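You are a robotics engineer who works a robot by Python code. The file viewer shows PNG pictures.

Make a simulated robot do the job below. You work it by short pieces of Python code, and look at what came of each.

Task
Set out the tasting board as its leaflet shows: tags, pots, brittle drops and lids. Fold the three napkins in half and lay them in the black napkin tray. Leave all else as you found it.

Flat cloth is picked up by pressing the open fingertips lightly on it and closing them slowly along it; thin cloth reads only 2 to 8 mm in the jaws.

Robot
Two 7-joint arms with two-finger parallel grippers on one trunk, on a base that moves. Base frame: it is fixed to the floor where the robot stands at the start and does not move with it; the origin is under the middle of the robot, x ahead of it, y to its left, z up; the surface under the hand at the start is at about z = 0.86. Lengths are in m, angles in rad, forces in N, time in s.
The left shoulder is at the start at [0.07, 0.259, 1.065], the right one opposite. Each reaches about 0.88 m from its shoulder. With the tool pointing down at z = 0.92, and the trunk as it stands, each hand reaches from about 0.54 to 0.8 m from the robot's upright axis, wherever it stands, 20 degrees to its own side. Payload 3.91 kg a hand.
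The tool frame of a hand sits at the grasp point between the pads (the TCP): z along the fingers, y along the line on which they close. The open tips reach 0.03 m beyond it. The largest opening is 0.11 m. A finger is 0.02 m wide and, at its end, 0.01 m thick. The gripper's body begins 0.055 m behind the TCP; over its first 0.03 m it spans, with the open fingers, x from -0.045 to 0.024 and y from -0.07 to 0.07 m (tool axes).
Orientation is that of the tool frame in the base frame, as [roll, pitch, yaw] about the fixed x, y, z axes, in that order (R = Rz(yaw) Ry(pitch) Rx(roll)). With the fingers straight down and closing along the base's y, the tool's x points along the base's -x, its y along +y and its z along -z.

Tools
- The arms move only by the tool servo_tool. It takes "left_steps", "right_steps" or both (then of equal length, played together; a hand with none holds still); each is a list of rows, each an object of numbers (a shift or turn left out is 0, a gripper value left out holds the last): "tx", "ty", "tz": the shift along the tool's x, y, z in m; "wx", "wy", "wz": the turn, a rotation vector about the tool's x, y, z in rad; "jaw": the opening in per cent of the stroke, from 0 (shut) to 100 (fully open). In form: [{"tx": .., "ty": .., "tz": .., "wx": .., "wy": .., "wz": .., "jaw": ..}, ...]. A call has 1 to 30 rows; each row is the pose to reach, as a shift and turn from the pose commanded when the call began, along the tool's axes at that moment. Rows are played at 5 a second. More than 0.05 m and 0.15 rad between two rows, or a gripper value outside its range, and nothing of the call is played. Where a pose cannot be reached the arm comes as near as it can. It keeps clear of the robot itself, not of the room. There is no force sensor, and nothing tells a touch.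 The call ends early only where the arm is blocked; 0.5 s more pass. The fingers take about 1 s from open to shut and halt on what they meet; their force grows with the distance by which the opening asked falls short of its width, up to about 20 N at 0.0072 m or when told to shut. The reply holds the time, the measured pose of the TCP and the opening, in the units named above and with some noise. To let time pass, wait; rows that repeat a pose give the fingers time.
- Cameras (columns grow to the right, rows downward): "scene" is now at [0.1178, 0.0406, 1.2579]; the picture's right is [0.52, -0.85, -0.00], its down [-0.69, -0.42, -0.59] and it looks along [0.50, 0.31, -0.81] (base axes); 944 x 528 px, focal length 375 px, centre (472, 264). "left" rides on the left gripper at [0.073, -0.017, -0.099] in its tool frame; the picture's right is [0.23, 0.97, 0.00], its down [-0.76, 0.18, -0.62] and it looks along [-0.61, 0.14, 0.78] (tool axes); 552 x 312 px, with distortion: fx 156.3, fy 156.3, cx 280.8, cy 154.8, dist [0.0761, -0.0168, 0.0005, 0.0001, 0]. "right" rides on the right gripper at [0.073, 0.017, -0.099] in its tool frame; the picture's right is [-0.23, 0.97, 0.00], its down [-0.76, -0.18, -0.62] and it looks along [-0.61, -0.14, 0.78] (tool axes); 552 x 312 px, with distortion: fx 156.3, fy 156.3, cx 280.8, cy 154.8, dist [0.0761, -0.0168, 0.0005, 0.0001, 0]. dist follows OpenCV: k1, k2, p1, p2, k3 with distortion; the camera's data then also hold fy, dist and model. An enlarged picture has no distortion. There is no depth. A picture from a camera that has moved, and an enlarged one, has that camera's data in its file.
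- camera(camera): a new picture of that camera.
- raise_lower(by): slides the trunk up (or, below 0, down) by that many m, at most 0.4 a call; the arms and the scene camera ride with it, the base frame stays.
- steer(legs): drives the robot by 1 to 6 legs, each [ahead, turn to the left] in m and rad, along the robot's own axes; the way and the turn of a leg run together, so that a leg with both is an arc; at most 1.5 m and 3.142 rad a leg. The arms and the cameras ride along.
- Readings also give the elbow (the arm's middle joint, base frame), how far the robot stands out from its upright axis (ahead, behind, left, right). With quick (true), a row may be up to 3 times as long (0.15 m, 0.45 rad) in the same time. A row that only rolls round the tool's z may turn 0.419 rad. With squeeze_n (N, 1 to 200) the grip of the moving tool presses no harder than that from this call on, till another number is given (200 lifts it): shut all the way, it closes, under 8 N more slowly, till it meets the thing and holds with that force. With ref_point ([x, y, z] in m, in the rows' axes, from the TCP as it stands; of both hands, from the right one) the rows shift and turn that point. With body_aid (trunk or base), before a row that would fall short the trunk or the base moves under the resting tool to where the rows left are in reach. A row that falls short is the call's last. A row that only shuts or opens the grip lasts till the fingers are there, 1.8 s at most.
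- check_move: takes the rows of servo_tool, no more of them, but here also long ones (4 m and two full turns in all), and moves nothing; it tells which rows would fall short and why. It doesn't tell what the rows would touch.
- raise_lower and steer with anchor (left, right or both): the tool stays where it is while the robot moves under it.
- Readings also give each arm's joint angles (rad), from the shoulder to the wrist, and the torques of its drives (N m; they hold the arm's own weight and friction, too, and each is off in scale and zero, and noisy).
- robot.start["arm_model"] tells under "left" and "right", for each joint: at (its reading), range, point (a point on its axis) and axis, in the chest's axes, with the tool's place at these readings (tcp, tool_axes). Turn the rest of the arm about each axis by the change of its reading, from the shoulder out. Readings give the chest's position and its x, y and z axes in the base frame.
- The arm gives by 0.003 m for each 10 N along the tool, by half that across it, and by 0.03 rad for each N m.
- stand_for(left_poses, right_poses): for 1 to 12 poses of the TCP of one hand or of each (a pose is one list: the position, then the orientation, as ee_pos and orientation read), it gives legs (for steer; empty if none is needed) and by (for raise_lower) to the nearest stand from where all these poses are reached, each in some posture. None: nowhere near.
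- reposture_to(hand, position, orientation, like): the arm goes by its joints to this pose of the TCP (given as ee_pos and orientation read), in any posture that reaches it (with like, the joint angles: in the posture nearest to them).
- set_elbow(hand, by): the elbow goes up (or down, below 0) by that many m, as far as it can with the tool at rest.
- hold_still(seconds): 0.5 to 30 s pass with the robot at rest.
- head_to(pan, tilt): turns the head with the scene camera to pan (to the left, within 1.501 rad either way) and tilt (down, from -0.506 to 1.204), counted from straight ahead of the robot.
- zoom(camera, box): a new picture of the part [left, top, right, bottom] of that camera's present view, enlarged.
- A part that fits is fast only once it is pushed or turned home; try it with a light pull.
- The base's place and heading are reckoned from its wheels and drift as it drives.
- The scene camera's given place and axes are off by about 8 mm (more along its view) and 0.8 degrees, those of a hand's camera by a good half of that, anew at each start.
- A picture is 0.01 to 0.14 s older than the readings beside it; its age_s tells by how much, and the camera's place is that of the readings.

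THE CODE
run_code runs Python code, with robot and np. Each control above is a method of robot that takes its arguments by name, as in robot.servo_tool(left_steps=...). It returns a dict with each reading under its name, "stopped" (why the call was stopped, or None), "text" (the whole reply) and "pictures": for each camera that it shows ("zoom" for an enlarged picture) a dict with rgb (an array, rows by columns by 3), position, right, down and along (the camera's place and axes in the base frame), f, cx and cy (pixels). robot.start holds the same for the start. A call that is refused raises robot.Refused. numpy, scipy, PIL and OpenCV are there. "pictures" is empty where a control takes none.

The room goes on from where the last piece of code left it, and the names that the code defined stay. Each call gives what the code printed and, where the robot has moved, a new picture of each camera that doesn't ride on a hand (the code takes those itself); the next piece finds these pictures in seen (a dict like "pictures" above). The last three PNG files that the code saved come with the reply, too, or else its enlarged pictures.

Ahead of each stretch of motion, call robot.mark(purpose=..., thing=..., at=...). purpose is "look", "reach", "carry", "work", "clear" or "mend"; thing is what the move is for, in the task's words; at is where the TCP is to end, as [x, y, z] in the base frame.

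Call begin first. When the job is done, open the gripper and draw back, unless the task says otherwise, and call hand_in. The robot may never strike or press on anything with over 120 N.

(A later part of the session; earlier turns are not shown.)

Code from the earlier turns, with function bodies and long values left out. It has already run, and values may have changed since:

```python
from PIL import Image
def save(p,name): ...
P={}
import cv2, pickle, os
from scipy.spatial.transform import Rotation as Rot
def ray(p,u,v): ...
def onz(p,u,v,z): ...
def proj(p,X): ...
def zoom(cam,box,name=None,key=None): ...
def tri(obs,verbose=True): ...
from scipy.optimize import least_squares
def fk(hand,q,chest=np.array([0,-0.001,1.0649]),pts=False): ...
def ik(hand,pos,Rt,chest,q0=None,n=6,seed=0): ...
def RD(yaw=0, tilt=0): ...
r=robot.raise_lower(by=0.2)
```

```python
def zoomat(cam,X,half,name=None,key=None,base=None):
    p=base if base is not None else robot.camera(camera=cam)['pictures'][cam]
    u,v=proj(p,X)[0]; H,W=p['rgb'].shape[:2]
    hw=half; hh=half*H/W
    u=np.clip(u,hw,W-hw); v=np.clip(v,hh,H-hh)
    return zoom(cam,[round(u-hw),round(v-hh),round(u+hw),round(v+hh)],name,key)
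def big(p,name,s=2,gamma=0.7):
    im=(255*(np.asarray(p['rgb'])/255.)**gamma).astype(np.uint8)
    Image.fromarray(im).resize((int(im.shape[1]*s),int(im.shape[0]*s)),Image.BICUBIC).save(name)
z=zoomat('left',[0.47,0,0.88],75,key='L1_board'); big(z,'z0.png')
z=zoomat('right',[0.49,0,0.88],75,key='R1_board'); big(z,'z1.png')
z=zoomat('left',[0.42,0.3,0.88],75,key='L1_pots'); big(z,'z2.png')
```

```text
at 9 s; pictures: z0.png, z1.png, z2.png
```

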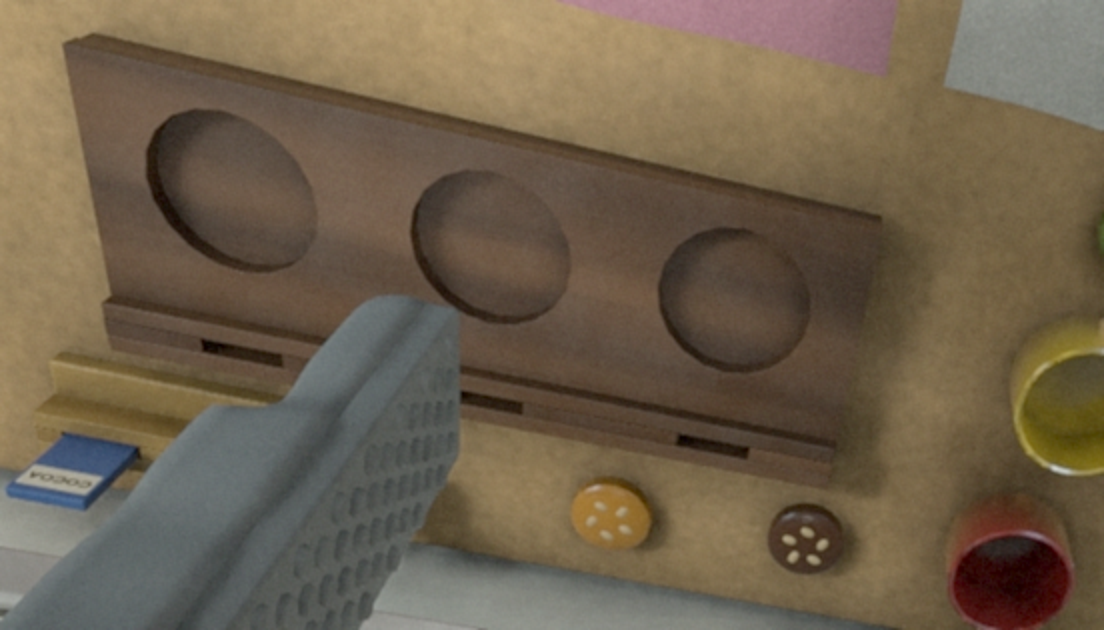

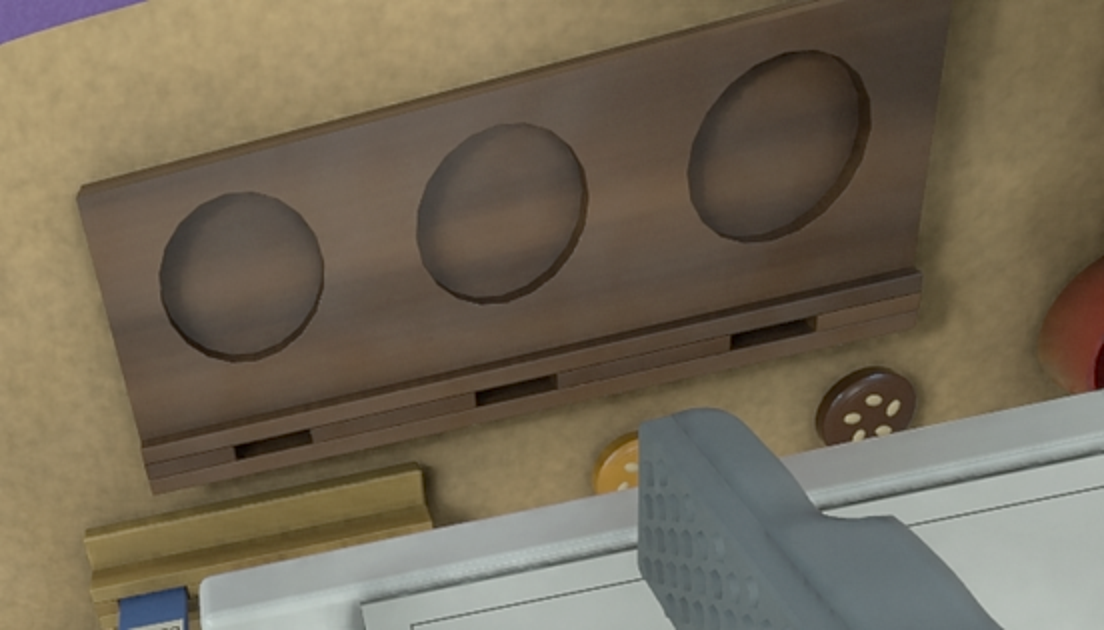

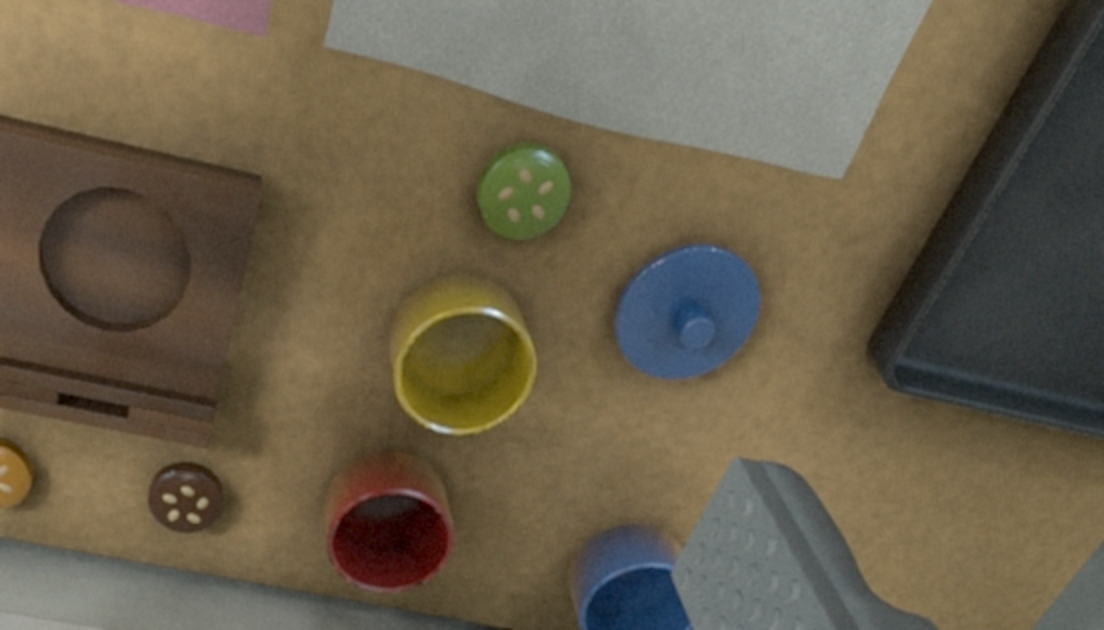

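```python
def montage(ims,name,cols=2,s=1,gamma=0.7):
    ims=[(255*(np.asarray(i)/255.)**gamma).astype(np.uint8) for i in ims]
    ims=[cv2.resize(i,None,fx=s,fy=s,interpolation=cv2.INTER_CUBIC) for i in ims]
    h=max(i.shape[0] for i in ims); w=max(i.shape[1] for i in ims)
    rows=(len(ims)+cols-1)//cols
    M=np.zeros((rows*h,cols*w,3),np.uint8)
    for k,i in enumerate(ims): M[(k//cols)*h:(k//cols)*h+i.shape[0],(k%cols)*w:(k%cols)*w+i.shape[1]]=i
    Image.fromarray(M).save(name)
def pose(r,hand):
    return np.array(r[hand+'_ee_pos']),Rot.from_euler('xyz',r[hand+'_orientation']).as_matrix()
r_e=r
def tipmodel(w):
    pts=[]
    for sy in(-1,1):
        for sx in (-1,1):
            pts.append([sx*0.01,sy*w/2,0.03]); pts.append([sx*0.01,sy*(w/2+0.01),0.03])
    return np.array(pts)
def draw(p,X,col=(255,0,0),im=None,rad=2):
    im=np.ascontiguousarray(p['rgb']).copy() if im is None else im
    for u,v in proj(p,X):
        if np.isfinite(u) and abs(u)<5000 and abs(v)<5000: cv2.circle(im,(int((u-.5)*16),int((v-.5)*16)),rad*16,col,-1,cv2.LINE_AA,4)
    return im
ims=[];ims2=[]
for hand in('left','right'):
    p0,R0=pose(r_e,hand); T=tipmodel(0.1099)@R0.T+p0
    for sy in(-1,1):
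        X=p0+R0@np.array([0,sy*0.058,0.015])
        z=zoomat(hand,X,46,key=f'{hand}_tip{sy}'); ims.append(draw(z,T))
        z=zoomat('scene',X,79,key=f'e_{hand}_tip{sy}'); ims2.append(draw(z,T))
montage(ims,'z0.png',s=1.5); montage(ims2,'z1.png',s=1)
```

```text
at 9 s; pictures: z0.png, z1.png
```

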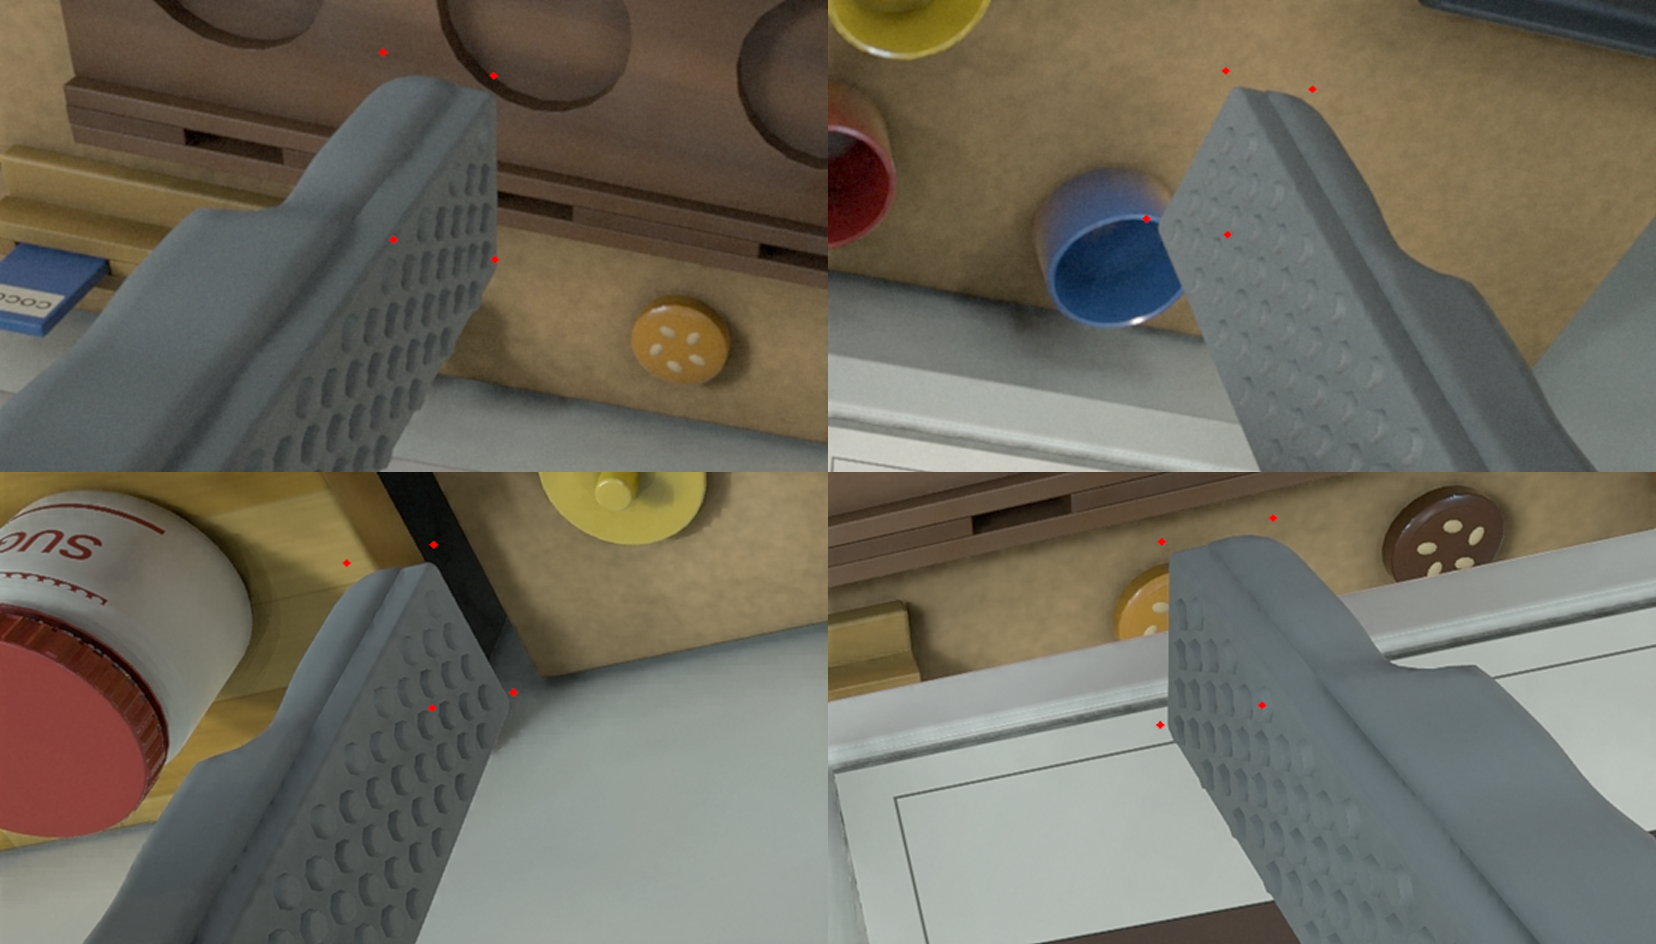

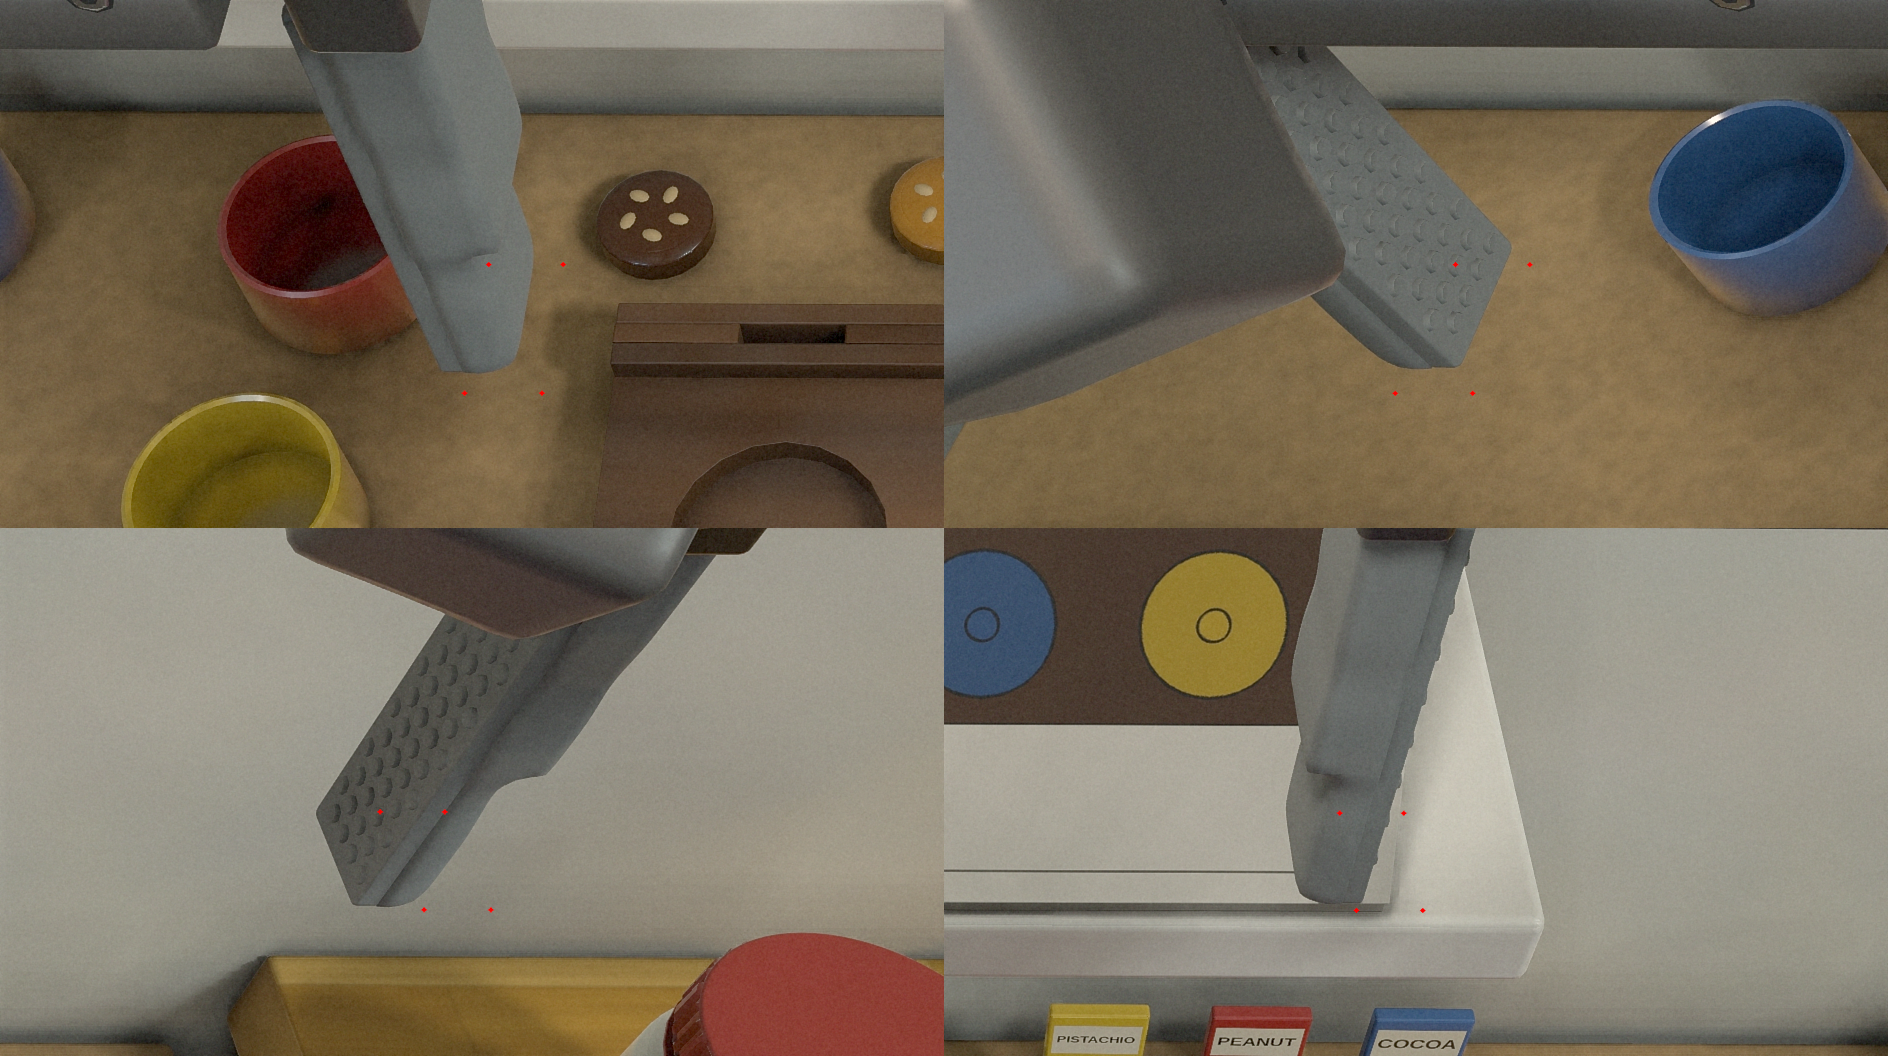

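```python
CAM={}
def camof(key):
    if key in CAM: return CAM[key]
    if key.startswith(('L','left')): return 'left'
    if key.startswith(('R','right')): return 'right'
    return 'scene'
D={c:np.zeros(6) for c in('scene','left','right')}
def corr(p,d):
    B=np.stack([p['right'],p['down'],p['along']],1)
    U,_,Vt=np.linalg.svd(B); B=U@Vt
    q=dict(p); q['position']=np.array(p['position'])+B@d[:3]
    B2=B@Rot.from_rotvec(d[3:]).as_matrix()
    q['right'],q['down'],q['along']=B2.T
    return q
def C(key): return corr(P[key],D[camof(key)])
OBS=[]  # (point, picture, u, v, sigma px)
def add(key,pts,s=1,sig=1.0):
    for n,(u,v) in pts.items(): OBS.append((n,key,u/s,v/s,sig))
add('c_board',dict(BNL=(36,460),BNR=(887,464),Lfl=(174,224),Lfr=(254,225),Lnl=(172,236),Lnr=(253,237),Mfl=(419,226),Mfr=(499,227),Mnl=(419,238),Mnr=(499,238),Rfl=(663,228),Rfr=(743,228),Rnl=(664,240),Rnr=(745,240),dark=(119,170),orange=(333,159),Btl=(830,45),Btr=(906,46),Ytl=(584,41),Ytr=(660,42)))
add('d_board',dict(BNR=(859,446),Lfl=(181,205),Lfr=(258,206),Lnl=(180,218),Lnr=(257,218),Mfl=(415,207),Mfr=(492,207),Mnl=(415,219),Mnr=(492,220),dark=(122,144),orange=(332,134),Btl=(810,33),Btr=(881,34),Ytl=(574,30),Ytr=(646,31)))
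add('e_board',dict(BNL=(50,479),BNR=(873,483),Lfl=(175,212),Lfr=(255,212.5),Lnl=(173,226.5),Lnr=(254,227),Mfl=(420,213.5),Mfr=(500,214),Mnl=(420,228),Mnr=(500,228.5),Rfl=(665,215),Rfr=(745,215),Rnl=(666,229),Rnr=(747,229.5),dark=(111,127),orange=(330,118),Btl=(832,32),Btr=(907,33),Ytl=(586,29),Ytr=(661,30)))
add('L1_board',dict(BNR=(65,46),BNL=(882,222),Rnr=(201,339),Rfr=(202,351),Rnl=(283,354),Rfl=(284,367),Mnl=(523,402),Mfl=(523,415),Lnr=(679,434),Lfr=(678,447),Lnl=(749,447),Lfl=(747,459),dark=(805,546),orange=(609,520),pfl=(887,74),gfr=(945,87)),s=2,sig=0.7)
add('R1_board',dict(BNR=(78,197),Rnr=(233,446),Rfr=(236,460),Rnl=(311,429),Rfl=(313,443),Mnr=(475,392),Mfr=(476,406),Mnl=(556,374),Mfl=(557,389),Lnr=(731,334),Lfr=(731,350),Lnl=(817,315),Lfl=(816,331)),s=2,sig=0.7)
add('L1_pots',dict(BNL=(262,182),dark=(186,505),green=(525,197),pfl=(267,36),gfr=(325,46),gfl=(843,179)),s=2,sig=0.7)
add('R0_board',dict(BNR=(93,124),BNL=(454,39),dark=(386,198),pfr=(156,37),vfl=(129,46)))
add('L0_board',dict(BNR=(63,70),BNL=(488,150),dark=(453,280),orange=(363,271),pfl=(491,80),gfr=(522,90)))
add('L0_pots',dict(green=(197,104),gfr=(100,35),gfl=(353,94)))
add('c_pots',dict(green=(436,450))); add('e_pots',dict(green=(379,450),dark=(677,107),orange=(863,98)))
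add('c',dict(gfl=(122,310),gfr=(329,312),pfl=(351,311),pfr=(557,313),vfl=(579,312),vfr=(783,314)))
add('d',dict(gfl=(162,336),gfr=(346,338),pfl=(366,337),pfr=(546,339),vfl=(566,337),vfr=(746,340)))
add('e',dict(gfl=(236,381),gfr=(376,383),pfl=(393,382),pfr=(527,384),vfl=(542,382),vfr=(679,384)))
add('s',dict(gfl=(329,209),gfr=(472,285),pfl=(491,295),pfr=(694,401),vfl=(721,414),BNR=(798,382),BNL=(507,249)))
TOBS=[] # (picture, hand pose, width, sx, sy, u, v, sig)
pl,pr=pose(r_e,'left'),pose(r_e,'right')
for key,ps,sy,near,far,s in [('left_tip-1',pl,-1,(496,96),(496,268),1.5),('left_tip1',pl,1,(408,87),(331,230),1.5),('right_tip-1',pr,-1,(432,90),(510,235),1.5),('right_tip1',pr,1,(342,79),(340,256),1.5),
    ('e_left_tip-1',pl,-1,(441,371),None,1),('e_left_tip1',pl,1,(517,367),(568,245),1),('e_right_tip-1',pr,-1,(354,377),(315,284),1),('e_right_tip1',pr,1,(419,375),None,1)]:
    for sx,uv in((1,near),(-1,far)):
        if uv: TOBS.append((key,ps,0.1099,sx,sy,uv[0]/s,uv[1]/s,3.0))
W={}
def bundle(verbose=True):
    global TIP
    names=sorted({o[0] for o in OBS})
    for n in names:
        if n not in W: W[n]=tri([(C(o[1]),o[2],o[3]) for o in OBS if o[0]==n])[0]
    keys=sorted({o[1] for o in OBS}|{t[0] for t in TOBS})
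    byk={k:[o for o in OBS if o[1]==k] for k in keys}
    idx={n:i for i,n in enumerate(names)}
    cams=('scene','left','right')
    x0=np.r_[np.concatenate([D[c] for c in cams]),np.zeros(3),np.concatenate([W[n] for n in names])]
    def f(x,parts=False):
        d={c:x[6*i:6*i+6] for i,c in enumerate(cams)}; tp=x[18:21]; Xs=x[21:].reshape(-1,3); res=[]; det={}
        cc={k:corr(P[k],d[camof(k)]) for k in keys}
        for k in keys:
            if byk[k]:
                uv=proj(cc[k],Xs[[idx[o[0]] for o in byk[k]]])
                e=(uv-np.array([o[2:4] for o in byk[k]])); det[k]=e
                res.append((e/np.array([o[4] for o in byk[k]])[:,None]).ravel())
        for k,(p0,R0),w,sx,sy,u,v,sg in TOBS:
            e=proj(cc[k],p0+R0@np.array([sx*(0.01+tp[0]),sy*(w/2+tp[1]),0.03+tp[2]]))[0]-[u,v]; det[(k,sx,sy)]=e
            res.append(e/sg)
        for c,s in zip(cams,(1,0.55,0.55)): res.append(d[c]/(s*np.array([.005,.005,.008,.009,.009,.009])))
        res.append(tp/0.0007)
        return det if parts else np.concatenate(res)
    s=least_squares(f,x0,loss='soft_l1',f_scale=2,x_scale=0.001)
    x=s.x
    for i,c in enumerate(cams): D[c]=x[6*i:6*i+6].copy()
    TIP=x[18:21]
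    for n in names: W[n]=x[21:].reshape(-1,3)[idx[n]].copy()
    cov=np.linalg.inv(s.jac.T@s.jac); sd=np.sqrt(np.diag(cov))
    if verbose:
        print('cost',s.cost,len(s.fun),'tip',TIP)
        for i,c in enumerate(cams): print(c,D[c],sd[6*i:6*i+6])
        for k,e in f(x,True).items(): print(k,np.round(np.sqrt((e**2).mean()),2),end='; ')
        print()
        for n in names: print(n,W[n],sd[21+3*idx[n]:24+3*idx[n]])
bundle()
```

```text
cost 81.29902508158528 315 tip [-0.0003  0.0009  0.    ]
scene [ 0.0048 -0.0034 -0.0086 -0.0168  0.0046 -0.0051] [0.0004 0.0006 0.0007 0.0011 0.0008 0.0009]
left [-0.002  -0.0022 -0.0014 -0.007   0.0065  0.0055] [0.0003 0.0005 0.0008 0.0013 0.001  0.0013]
right [-0.0011 -0.0006 -0.0011  0.0021  0.0047  0.0035] [0.0004 0.0006 0.0009 0.0016 0.0013 0.0016]
L0_board 1.89; L0_pots 0.33; L1_board 0.64; L1_pots 0.78; R0_board 0.61; R1_board 0.31; c 0.61; c_board 0.5; c_pots 0.23; d 0.52; d_board 0.67; e 0.92; e_board 0.82; e_pots 0.42; s 1.26; ('left_tip-1', 1, -1) 0.74; ('left_tip-1', -1, -1) 1.89; ('left_tip1', 1, 1) 1.35; ('left_tip1', -1, 1) 2.15; ('right_tip-1', 1, -1) 1.17; ('right_tip-1', -1, -1) 2.29; ('right_tip1', 1, 1) 1.35; ('right_tip1', -1, 1) 1.11; ('e_left_tip-1', 1, -1) 1.17; ('e_left_tip1', 1, 1) 1.15; ('e_left_tip1', -1, 1) 1.02; ('e_right_tip-1', 1, -1) 0.65; ('e_right_tip-1', -1, -1) 1.49; ('e_right_tip1', 1, 1) 1.03; 
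BNL [0.395  0.1487 0.8828] [0.0009 0.0005 0.0014]
BNR [ 0.3973 -0.19    0.8808] [0.0008 0.0005 0.0013]
Btl [ 0.5868 -0.187   0.9394] [0.0016 0.0007 0.0015]
Btr [ 0.5861 -0.2205  0.9397] [0.0016 0.0008 0.0015]
Lfl [0.5198 0.1076 0.8918] [0.0012 0.0005 0.0014]
Lfr [0.5206 0.0721 0.8906] [0.0012 0.0004 0.0015]
Lnl [0.513  0.1077 0.8908] [0.0012 0.0005 0.0014]
Lnr [0.5135 0.072  0.8901] [0.0012 0.0004 0.0014]
Mfl [ 0.5206 -0.0023  0.8904] [0.0012 0.0004 0.0014]
Mfr [ 0.5201 -0.0384  0.8909] [0.0013 0.0004 0.0015]
Mnl [ 0.5136 -0.0024  0.8899] [0.0012 0.0004 0.0014]
Mnr [ 0.5133 -0.0382  0.8902] [0.0013 0.0004 0.0016]
Rfl [ 0.5203 -0.1127  0.8905] [0.0012 0.0005 0.0015]
Rfr [ 0.52   -0.1487  0.8912] [0.0012 0.0006 0.0015]
Rnl [ 0.5137 -0.1126  0.8896] [0.0012 0.0005 0.0015]
Rnr [ 0.5136 -0.1489  0.8899] [0.0012 0.0005 0.0015]
Ytl [ 0.5872 -0.0762  0.9401] [0.0017 0.0005 0.0016]
Ytr [ 0.5867 -0.11    0.9403] [0.0016 0.0006 0.0016]
dark [0.5801 0.1465 0.8698] [0.0013 0.0006 0.0015]
gfl [0.3388 0.4153 0.8588] [0.0012 0.0022 0.0028]
gfr [0.3374 0.1649 0.859 ] [0.001  0.0006 0.0027]
green [0.3758 0.2688 0.8721] [0.001  0.0009 0.0018]
orange [0.5834 0.0408 0.8745] [0.0015 0.0004 0.0017]
pfl [0.3396 0.1391 0.8544] [0.0011 0.0006 0.0029]
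pfr [ 0.3366 -0.11    0.8598] [0.0011 0.0007 0.0026]
vfl [ 0.3382 -0.1369  0.8604] [0.0011 0.0008 0.0027]
vfr [ 0.3358 -0.3845  0.861 ] [0.0028 0.005  0.0062]
at 9 s; pictures: none, as the robot has not moved
```

```python
def line_xz(obs):
    A=[];b=[]
    for k,u,v in obs:
        p=C(k); d=ray(p,u,v); o=p['position']; n=np.array([d[2],-d[0]]); n/=np.linalg.norm(n); A.append(n); b.append(n@o[[0,2]])
    s=np.linalg.lstsq(np.array(A),np.array(b),rcond=None); return s[0],np.array(A)@s[0]-b
print('shelf top front',line_xz([('a',450,292),('d',450,67),('e_tags',300,108)]))
print('shelf bottom front',line_xz([('a',450,312),('d',450,88),('e_tags',300,165)]))
print('wall',onz(C('e_tags'),800,237,0.86),onz(C('c_board'),300,122,0.86))
print('shelf right',onz(C('e_tags'),773,107,1.13))
for n,(u,v) in dict(rk_nl=(204,408),rk_nr=(699,416)).items(): print(n,onz(C('e_tags'),u,v,0.86))
print('rack top near left',tri([(C('e_board'),550,120),(C('c_board'),546,150),(C('d_board'),539,127)]))
print('rack top near right',tri([(C('e_board'),913,124),(C('c_board'),902,155),(C('d_board'),882,131)]))
print('rack low near right',tri([(C('e_board'),907,180),(C('c_board'),895,213),(C('d_board'),875,187)]))
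for n,(u,v) in dict(tr_fl=(120,333),tr_fr=(221,335),tr_nr=(156,496),tr_nl=(25,496)).items(): print(n,onz(C('e'),u,v,0.88))
print('tray far right top', tri([(C('s'),336,152),(C('c'),100,243),(C('e'),220,334),(C('L1_pots'),890,388)][:3]))
print('napkin near visible',onz(C('e'),197,496,0.86),onz(C('e'),365,496,0.86),onz(C('e'),376,496,0.86),onz(C('e'),536,496,0.86),onz(C('e'),553,496,0.86),onz(C('e'),713,496,0.86))
big(P['L1'],'z0.png');big(P['R1'],'z1.png')
z=zoom('scene',[0,310,330,500],None,'e_tray'); big(z,'z2.png',1.2,0.55)
```

```text
shelf top front (array([0.4168, 1.1901]), array([ 0.0009, -0.001 ,  0.0001]))
shelf bottom front (array([0.4163, 1.1729]), array([ 0.0005, -0.0005,  0.    ]))
wall [ 0.6302 -0.2824  0.86  ] [0.6296 0.061  0.86  ]
shelf right [ 0.4675 -0.1732  1.13  ]
rk_nl [ 0.5557 -0.063   0.86  ]
rk_nr [ 0.5533 -0.2335  0.86  ]
rack top near left (array([ 0.5703, -0.0625,  0.8928]), [0.2, 0.4, 0.5])
rack top near right (array([ 0.5699, -0.2319,  0.8916]), [0.2, 0.4, 0.6])
rack low near right (array([ 0.5517, -0.231 ,  0.8714]), [0.1, 0.3, 0.4])
tr_fl [0.4227 0.6543 0.88  ]
tr_fr [0.4195 0.4631 0.88  ]
tr_nr [0.1611 0.4614 0.88  ]
tr_nl [0.1608 0.6555 0.88  ]
tray far right top (array([0.4155, 0.459 , 0.8912]), [2.3, 0.8, 1.6])
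napkin near visible [0.1622 0.4128 0.86  ] [0.1626 0.1548 0.86  ] [0.1626 0.1378 0.86  ] [ 0.163  -0.1092  0.86  ] [ 0.163  -0.1355  0.86  ] [ 0.1634 -0.3839  0.86  ]
at 9 s; pictures: z0.png, z1.png, z2.png
```

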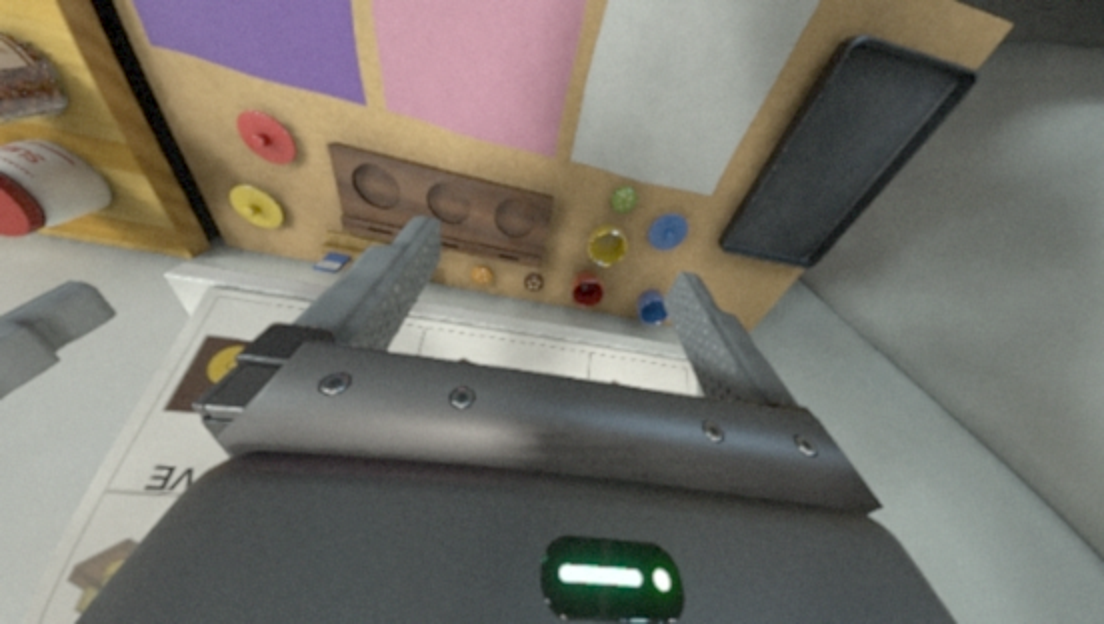

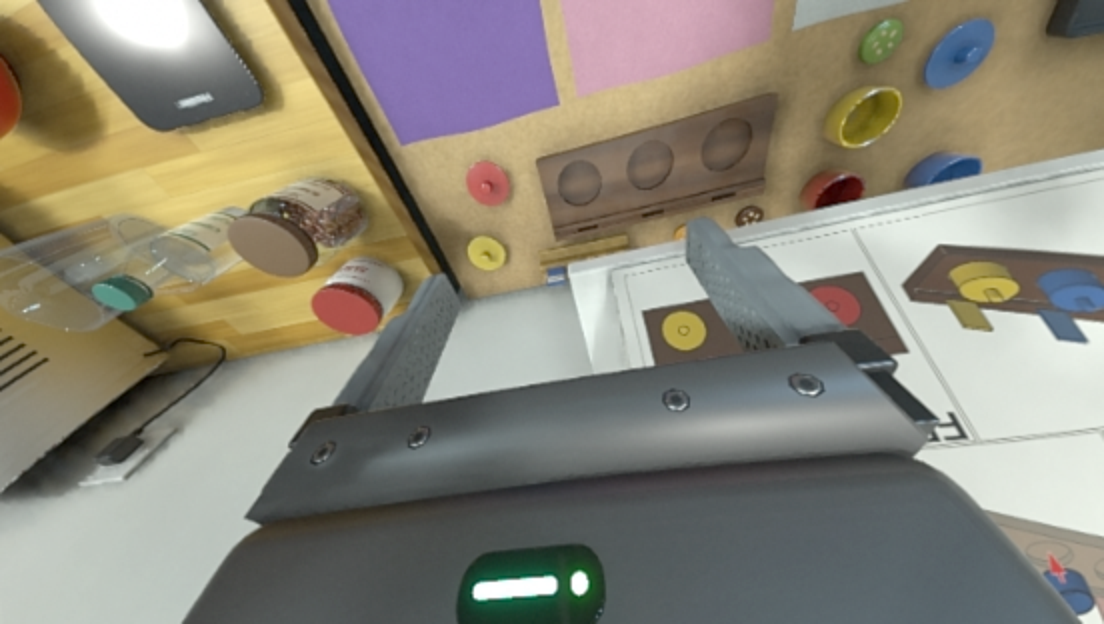

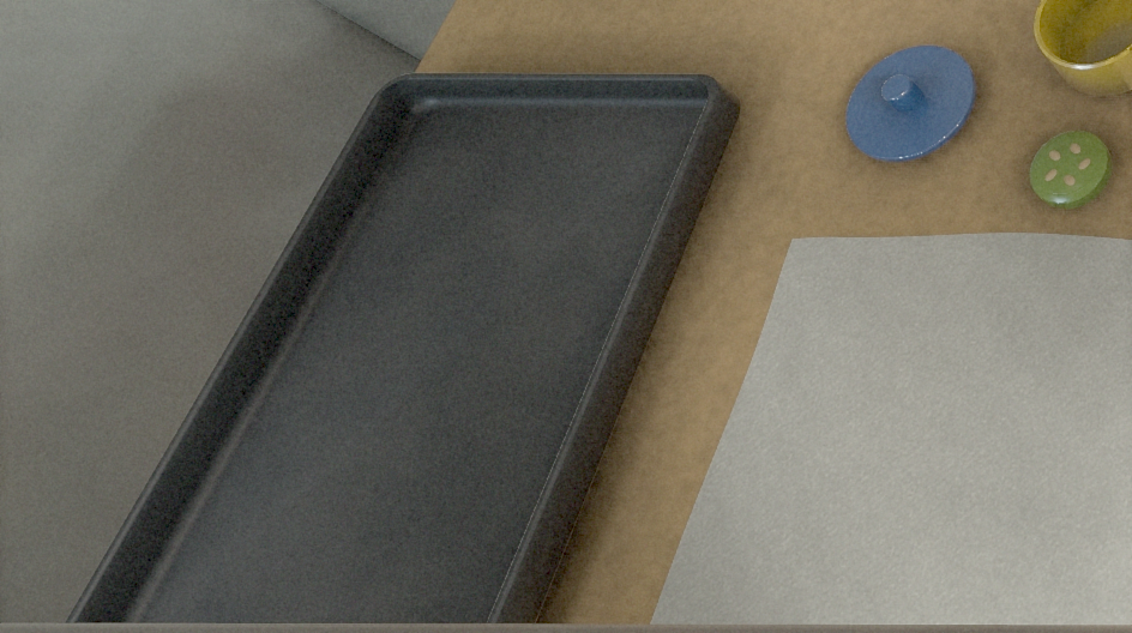

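```python
from scipy.ndimage import map_coordinates, gaussian_filter
_sm={}
def smooth(k):
    if k not in _sm: _sm[k]=gaussian_filter((np.asarray(P[k]['rgb'])/255.)**0.6,(0.9,0.9,0))
    return _sm[k]
def circ(c,n=72):
    a=np.arange(n)*2*np.pi/n
    return np.stack([c[0]+c[3]*np.cos(a),c[1]+c[3]*np.sin(a),np.full(n,c[2])],1)
def edgesearch(k,uv,nrm,rng):
    im=smooth(k); t=np.arange(-rng,rng+.01,0.25)
    pts=uv[:,None,:]+t[None,:,None]*nrm[:,None,:]-0.5
    vals=np.stack([map_coordinates(im[...,c],[pts[...,1],pts[...,0]],order=1,mode='nearest') for c in range(3)],-1)
    g=np.linalg.norm(np.gradient(vals,axis=1),axis=2)*np.exp(-0.5*(t/(1.2*rng))**2)
    j=g.argmax(1); H,Wd=im.shape[:2]
    ok=(j>1)&(j<len(t)-2)&(uv[:,0]>3)&(uv[:,0]<Wd-3)&(uv[:,1]>3)&(uv[:,1]<H-3)
    return uv+t[j][:,None]*nrm,g.max(1),ok
def fitcircle(c,keys,fix={},rngs=(6,4,2.5,2),arcs=None):
    c=np.array(c,float); n=90
    for rng in rngs:
        data=[]
        for k in keys:
            p=C(k); uv=proj(p,circ(c,n)); tg=np.roll(uv,-1,0)-np.roll(uv,1,0); nr=np.stack([tg[:,1],-tg[:,0]],1); nr/=np.linalg.norm(nr,axis=1)[:,None]
            e,g,ok=edgesearch(k,uv,nr,rng); ok&=g>0.25*np.median(g)
            if arcs and k in arcs:
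                a=(np.arange(n)*360/n-arcs[k][0])%360; ok&=a<=(arcs[k][1]-arcs[k][0])%360
            data.append((p,e,nr,ok))
        def f(x):
            return np.concatenate([((proj(p,circ(x,n))-e)*nr).sum(1)[ok] for p,e,nr,ok in data]+[[(x[i]-v)/1e-5 for i,v in fix.items()]])
        s=least_squares(f,c,loss='cauchy',f_scale=0.7,x_scale=1e-3); c=s.x
    return c,float(np.median(np.abs(s.fun)))
def overlay(k,curves,s=1,gamma=0.7,crop=None):
    p=C(k); im=(255*(np.asarray(p['rgb'])/255.)**gamma).astype(np.uint8)
    im=cv2.resize(im,None,fx=s,fy=s,interpolation=cv2.INTER_CUBIC)
    for X in curves:
        uv=proj(p,X)*s-0.5
        if np.abs(uv).max()>1e4: continue
        if len(X)>20:
            for u,v in uv: cv2.circle(im,(int(u*16),int(v*16)),12,(0,255,255),-1,cv2.LINE_AA,4)
        else: cv2.polylines(im,[(uv*16).astype(np.int32)],True,(0,255,255),1,cv2.LINE_AA,4)
    return im
print('yellow rim',tri([(C('c_pots'),484,264),(C('e_pots'),411,282),(C('L1_pots'),465/2,370/2)]))
print('blue rim',tri([(C('c_pots'),267,80),(C('e_pots'),199,87),(C('left_tip1'),292/1.5,270/1.5)]))
print('red rim',tri([(C('e_left_tip-1'),312,217),(C('L1_pots'),391/2,541/2),(C('c_pots'),566,99)]))
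print('blue knob',tri([(C('c_pots'),211,351),(C('e_pots'),186,362),(C('L1_pots'),697/2,332/2)]))
print('blue lid',tri([(C('c_pots'),240,379),(C('e_pots'),201,378),(C('L1_pots'),688/2,313/2)]))
big(P['e_lids'],'z0.png',1)
```

```text
yellow rim (array([0.4536, 0.2621, 0.8985]), [0.1, 0.3, 0.2])
blue rim (array([0.572 , 0.4042, 0.8994]), [0.6, 0.5, 0.8])
red rim (array([0.557 , 0.2553, 0.9009]), [1.4, 0.7, 0.8])
blue knob (array([0.4145, 0.368 , 0.8876]), [0.3, 0.2, 0.3])
blue lid (array([0.4145, 0.369 , 0.8674]), [0.1, 0.2, 0.3])
at 9 s; pictures: z0.png
```

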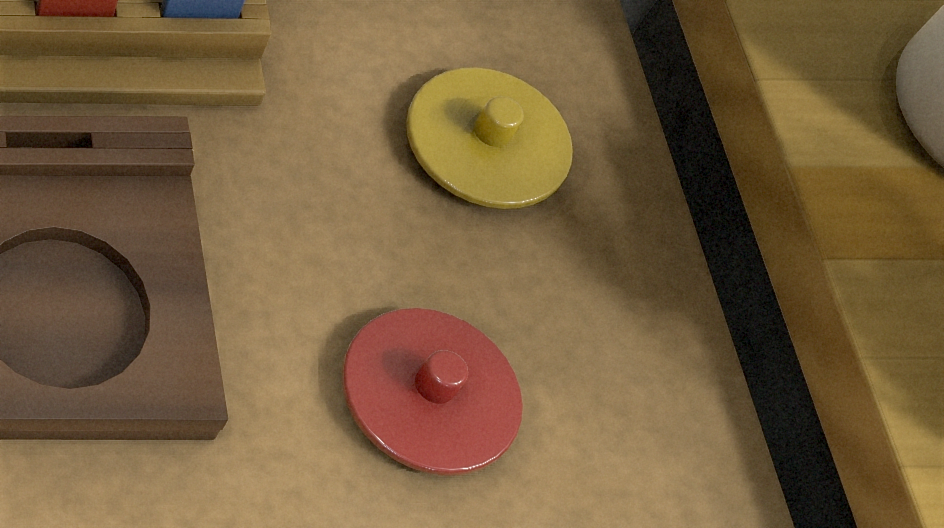

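```python
O={}
O['rknob']=np.r_[tri([(C('c_lids'),397,364),(C('e_lids'),447,368)])[0],0.008]
O['yknob']=np.r_[tri([(C('c_lids'),421,180),(C('e_lids'),504,111)])[0],0.008]
print(O)
for n,c,keys in [('ypot',[0.4536,0.2621,0.8985,0.035],['c_pots','e_pots','L1_pots','e_left_tip-1']),
                 ('bpot',[0.572,0.4042,0.8994,0.035],['c_pots','e_pots','left_tip1','e_left_tip1']),
                 ('rpot',[0.557,0.2553,0.8994,0.035],['c_pots','e_pots','L1_pots','e_left_tip-1']),
                 ('wL',[0.449,0.0899,0.881,0.037],['c_board','d_board','e_board','R1_board','L1_board']),
                 ('wM',[0.449,-0.0203,0.881,0.037],['c_board','d_board','e_board','R1_board','L1_board']),
                 ('wR',[0.449,-0.1307,0.881,0.037],['c_board','d_board','e_board','R1_board','L1_board']),
                 ('blid',[0.4145,0.369,0.869,0.035],['c_pots','e_pots','L1_pots']),
                 ('rlid',list(O['rknob'][:2])+[0.869,0.035],['c_lids','e_lids']),
                 ('ylid',list(O['yknob'][:2])+[0.869,0.035],['c_lids','e_lids']),
                 ('green',[0.3758,0.2688,0.872,0.019],['c_pots','e_pots','L1_pots']),
                 ('orange',[0.5834,0.0408,0.872,0.019],['c_board','d_board','e_board','L1_board','left_tip-1']),
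                 ('dark',[0.579,0.1465,0.872,0.019],['c_board','d_board','e_board','L1_board','e_left_tip-1'])]:
    O[n],e=fitcircle(c,keys); print(n,O[n],round(e,2))
cv=[circ(c) for c in O.values()]
montage([overlay(k,cv,gamma=0.6) for k in('c_pots','e_pots','c_board','e_board','c_lids','e_lids')],'z0.png',gamma=1)
```

```text
{'rknob': array([ 0.4151, -0.2762,  0.8893,  0.008 ]), 'yknob': array([ 0.533 , -0.3263,  0.8888,  0.008 ])}
ypot [0.4544 0.2622 0.899  0.0339] 0.24
bpot [0.573  0.4051 0.8993 0.0339] 0.24
rpot [0.5543 0.2541 0.9031 0.0322] 0.47
wL [0.4446 0.0898 0.8818 0.0352] 0.24
wM [ 0.4446 -0.0202  0.8819  0.0352] 0.25
wR [ 0.4446 -0.1303  0.8819  0.0352] 0.25
blid [0.4141 0.3682 0.8691 0.0348] 0.24
rlid [ 0.4154 -0.2771  0.8699  0.0345] 0.25
ylid [ 0.5329 -0.327   0.8699  0.0347] 0.23
green [0.376  0.2691 0.8693 0.0209] 0.25
orange [0.5845 0.0408 0.87   0.0209] 0.25
dark [0.5768 0.1456 0.8708 0.0206] 0.27
at 9 s; pictures: z0.png
```

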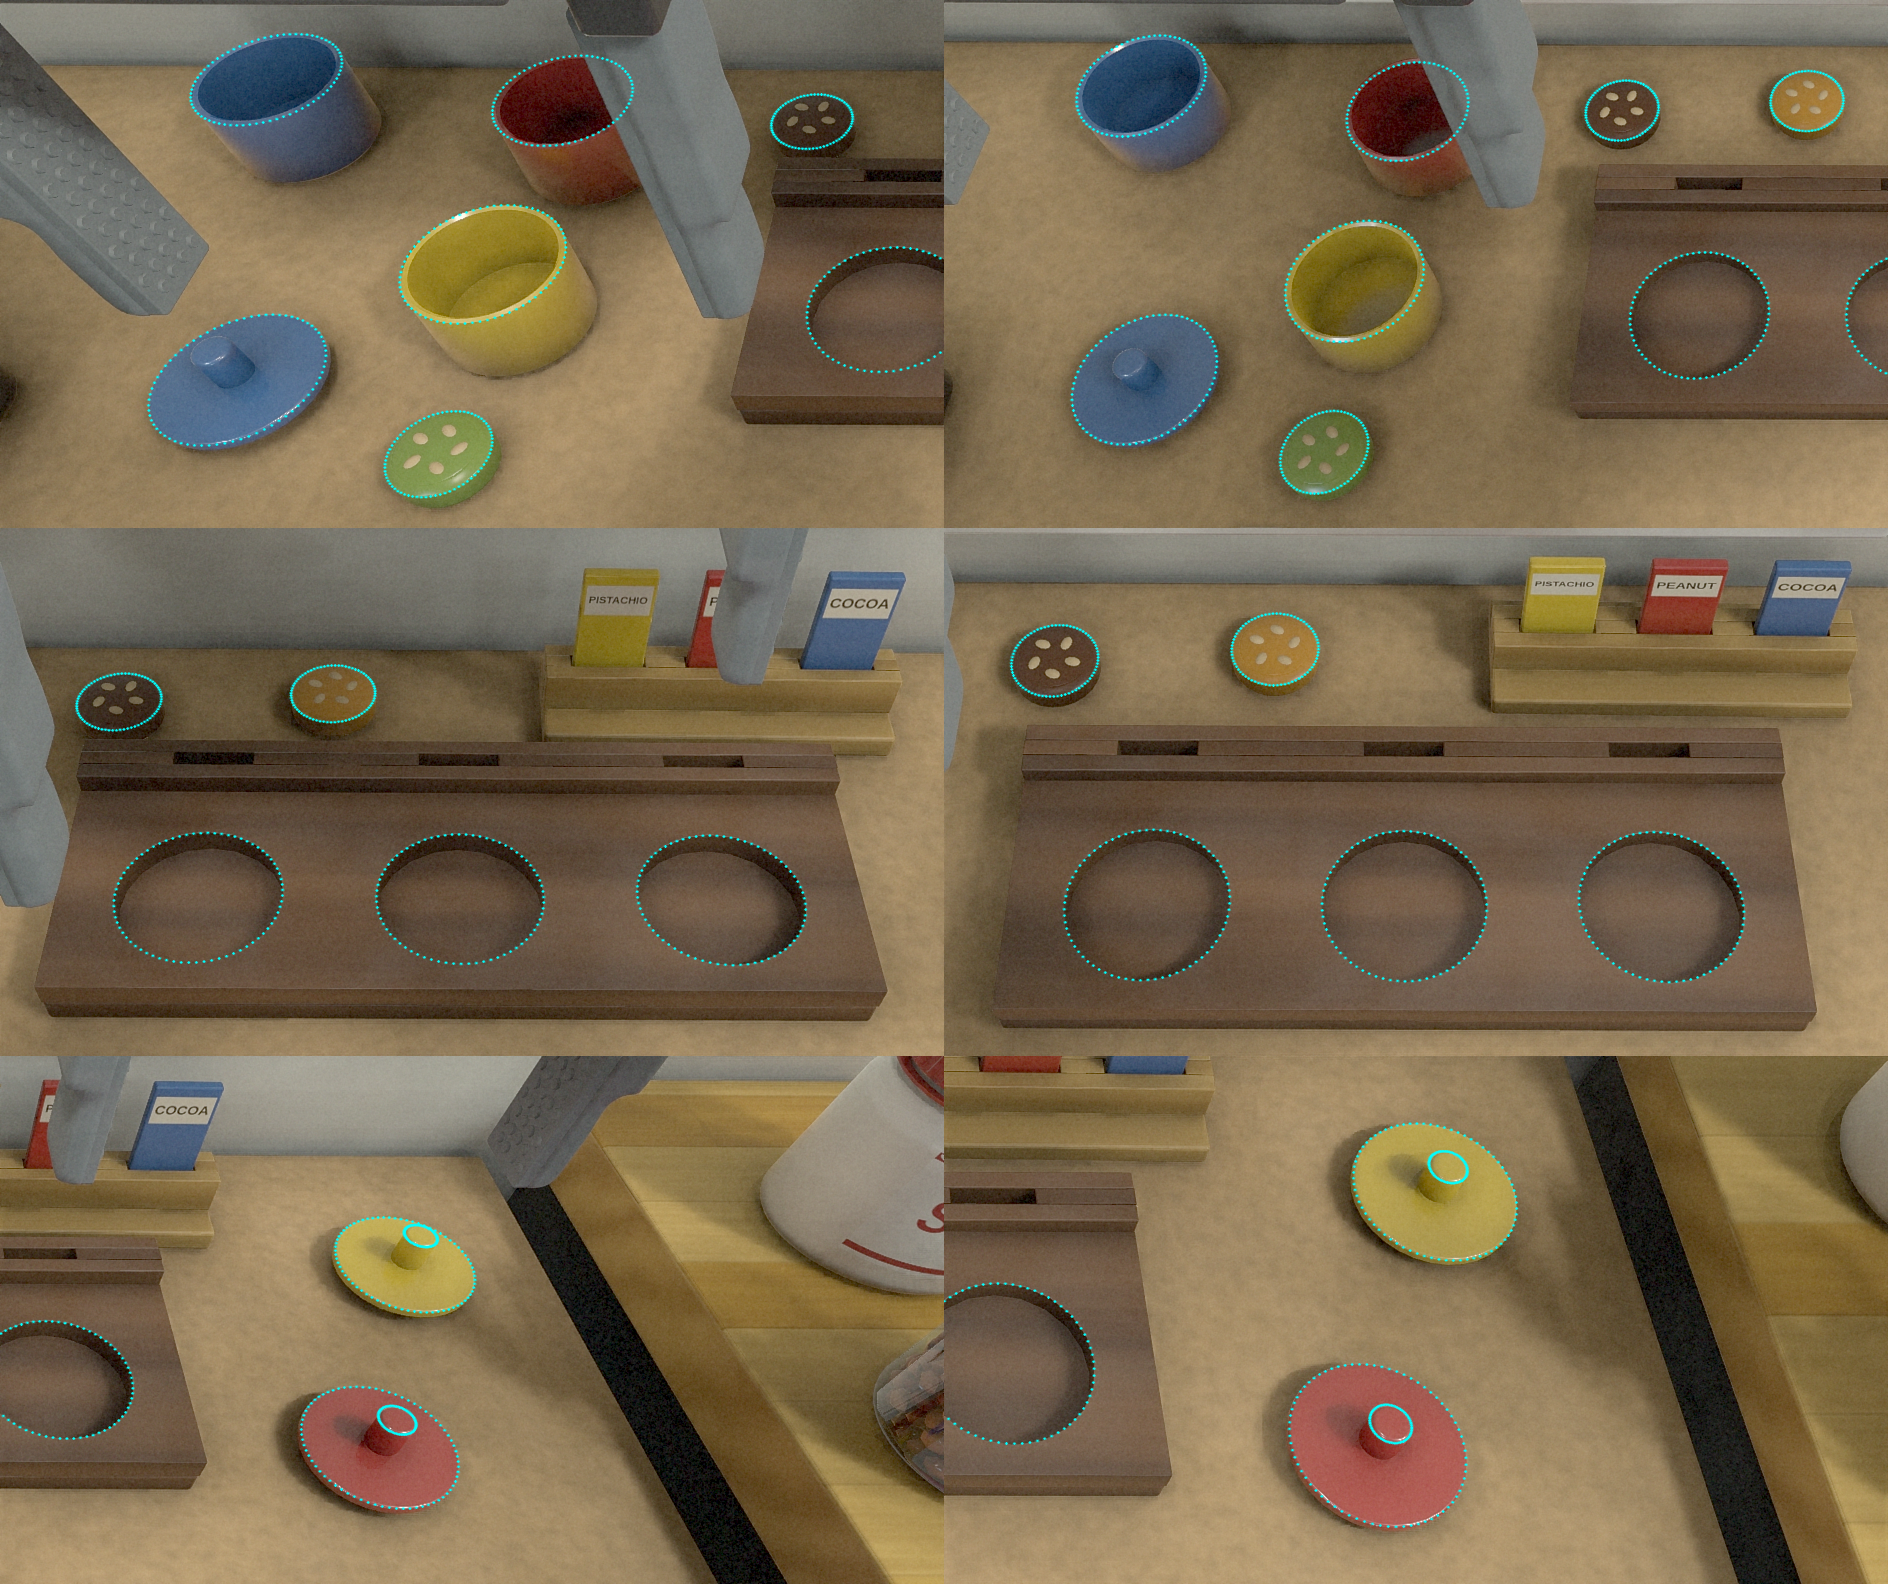

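```python
O['rpot'],e=fitcircle([0.557,0.2553,0.8994,0.034],['c_pots','e_pots','L1_pots','e_left_tip-1'],fix={2:0.8992,3:0.0339},rngs=(4,2.5,2)); print(O['rpot'],e)
for n,keys in (('ypot',['c_pots','e_pots','e_left_tip-1']),('bpot',['c_pots','e_pots','e_left_tip1'])):
    print('inner',fitcircle(list(O[n][:3])+[0.031],keys,fix={0:O[n][0],1:O[n][1],2:O[n][2]},rngs=(2,1.5)))
def armdraw(k,r,rad=0.05):
    p=C(k); im=(255*(np.asarray(p['rgb'])/255.)**0.6).astype(np.uint8).copy()
    for hand in('left','right'):
        pos,Rt,pts=fk(hand,r[hand+'_joint angles'],np.array(r['chest position']),True)
        print(hand,pos,r[hand+'_ee_pos']); print(pts)
        for i,X in enumerate(list(pts[3:])+[pos]):
            d=X-p['position']; 
            if d@p['along']<0.03: continue
            d/=np.linalg.norm(d); a=np.cross(d,[0,0,1]); a/=np.linalg.norm(a); b=np.cross(d,a)
            t=np.linspace(0,2*np.pi,40); cc=X+(rad if i<4 else 0.003)*(np.outer(np.cos(t),a)+np.outer(np.sin(t),b))
            if ((cc-p['position'])@p['along']).min()<0.01: continue
            cv2.polylines(im,[proj(p,cc).astype(np.int32)],True,[(255,0,0),(0,255,0),(0,255,255),(255,255,0),(255,0,255)][i],1)
    return im
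montage([armdraw('b',robot.start),armdraw('a',robot.start)],'z0.png',cols=1,gamma=1,s=1.3)
z=zoom('scene',[285,290,375,380],None,'e_ypot'); big(z,'z1.png',1.5)
```

```text
[0.5579 0.2553 0.8992 0.0334] 0.47354811258319063
inner (array([0.4544, 0.2622, 0.899 , 0.0309]), 0.031165456587150565)
inner (array([0.573 , 0.4051, 0.8993, 0.031 ]), 0.2332413766986121)
left [0.2866 0.1344 1.1118] [0.2865, 0.1345, 1.1114]
[[0.07   0.1868 1.065 ]
 [0.07   0.2591 1.065 ]
 [0.141  0.3053 1.1405]
 [0.3076 0.3864 1.3324]
 [0.2302 0.1658 1.3446]
 [0.2869 0.1346 1.3018]
 [0.2868 0.1345 1.2468]]
right [ 0.3595 -0.1423  1.107 ] [0.3595, -0.142, 1.1069]
[[ 0.07   -0.1888  1.065 ]
 [ 0.07   -0.2612  1.065 ]
 [ 0.1369 -0.3073  1.1442]
 [ 0.3007 -0.3868  1.3391]
 [ 0.3012 -0.1528  1.3467]
 [ 0.3598 -0.1427  1.297 ]
 [ 0.3597 -0.1426  1.242 ]]
left [0.2866 0.1344 1.1118] [0.2865, 0.1345, 1.1114]
[[0.07   0.1868 1.065 ]
 [0.07   0.2591 1.065 ]
 [0.141  0.3053 1.1405]
 [0.3076 0.3864 1.3324]
 [0.2302 0.1658 1.3446]
 [0.2869 0.1346 1.3018]
 [0.2868 0.1345 1.2468]]
right [ 0.3595 -0.1423  1.107 ] [0.3595, -0.142, 1.1069]
[[ 0.07   -0.1888  1.065 ]
 [ 0.07   -0.2612  1.065 ]
 [ 0.1369 -0.3073  1.1442]
 [ 0.3007 -0.3868  1.3391]
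 [ 0.3012 -0.1528  1.3467]
 [ 0.3598 -0.1427  1.297 ]
 [ 0.3597 -0.1426  1.242 ]]
at 9 s; pictures: z0.png, z1.png
```

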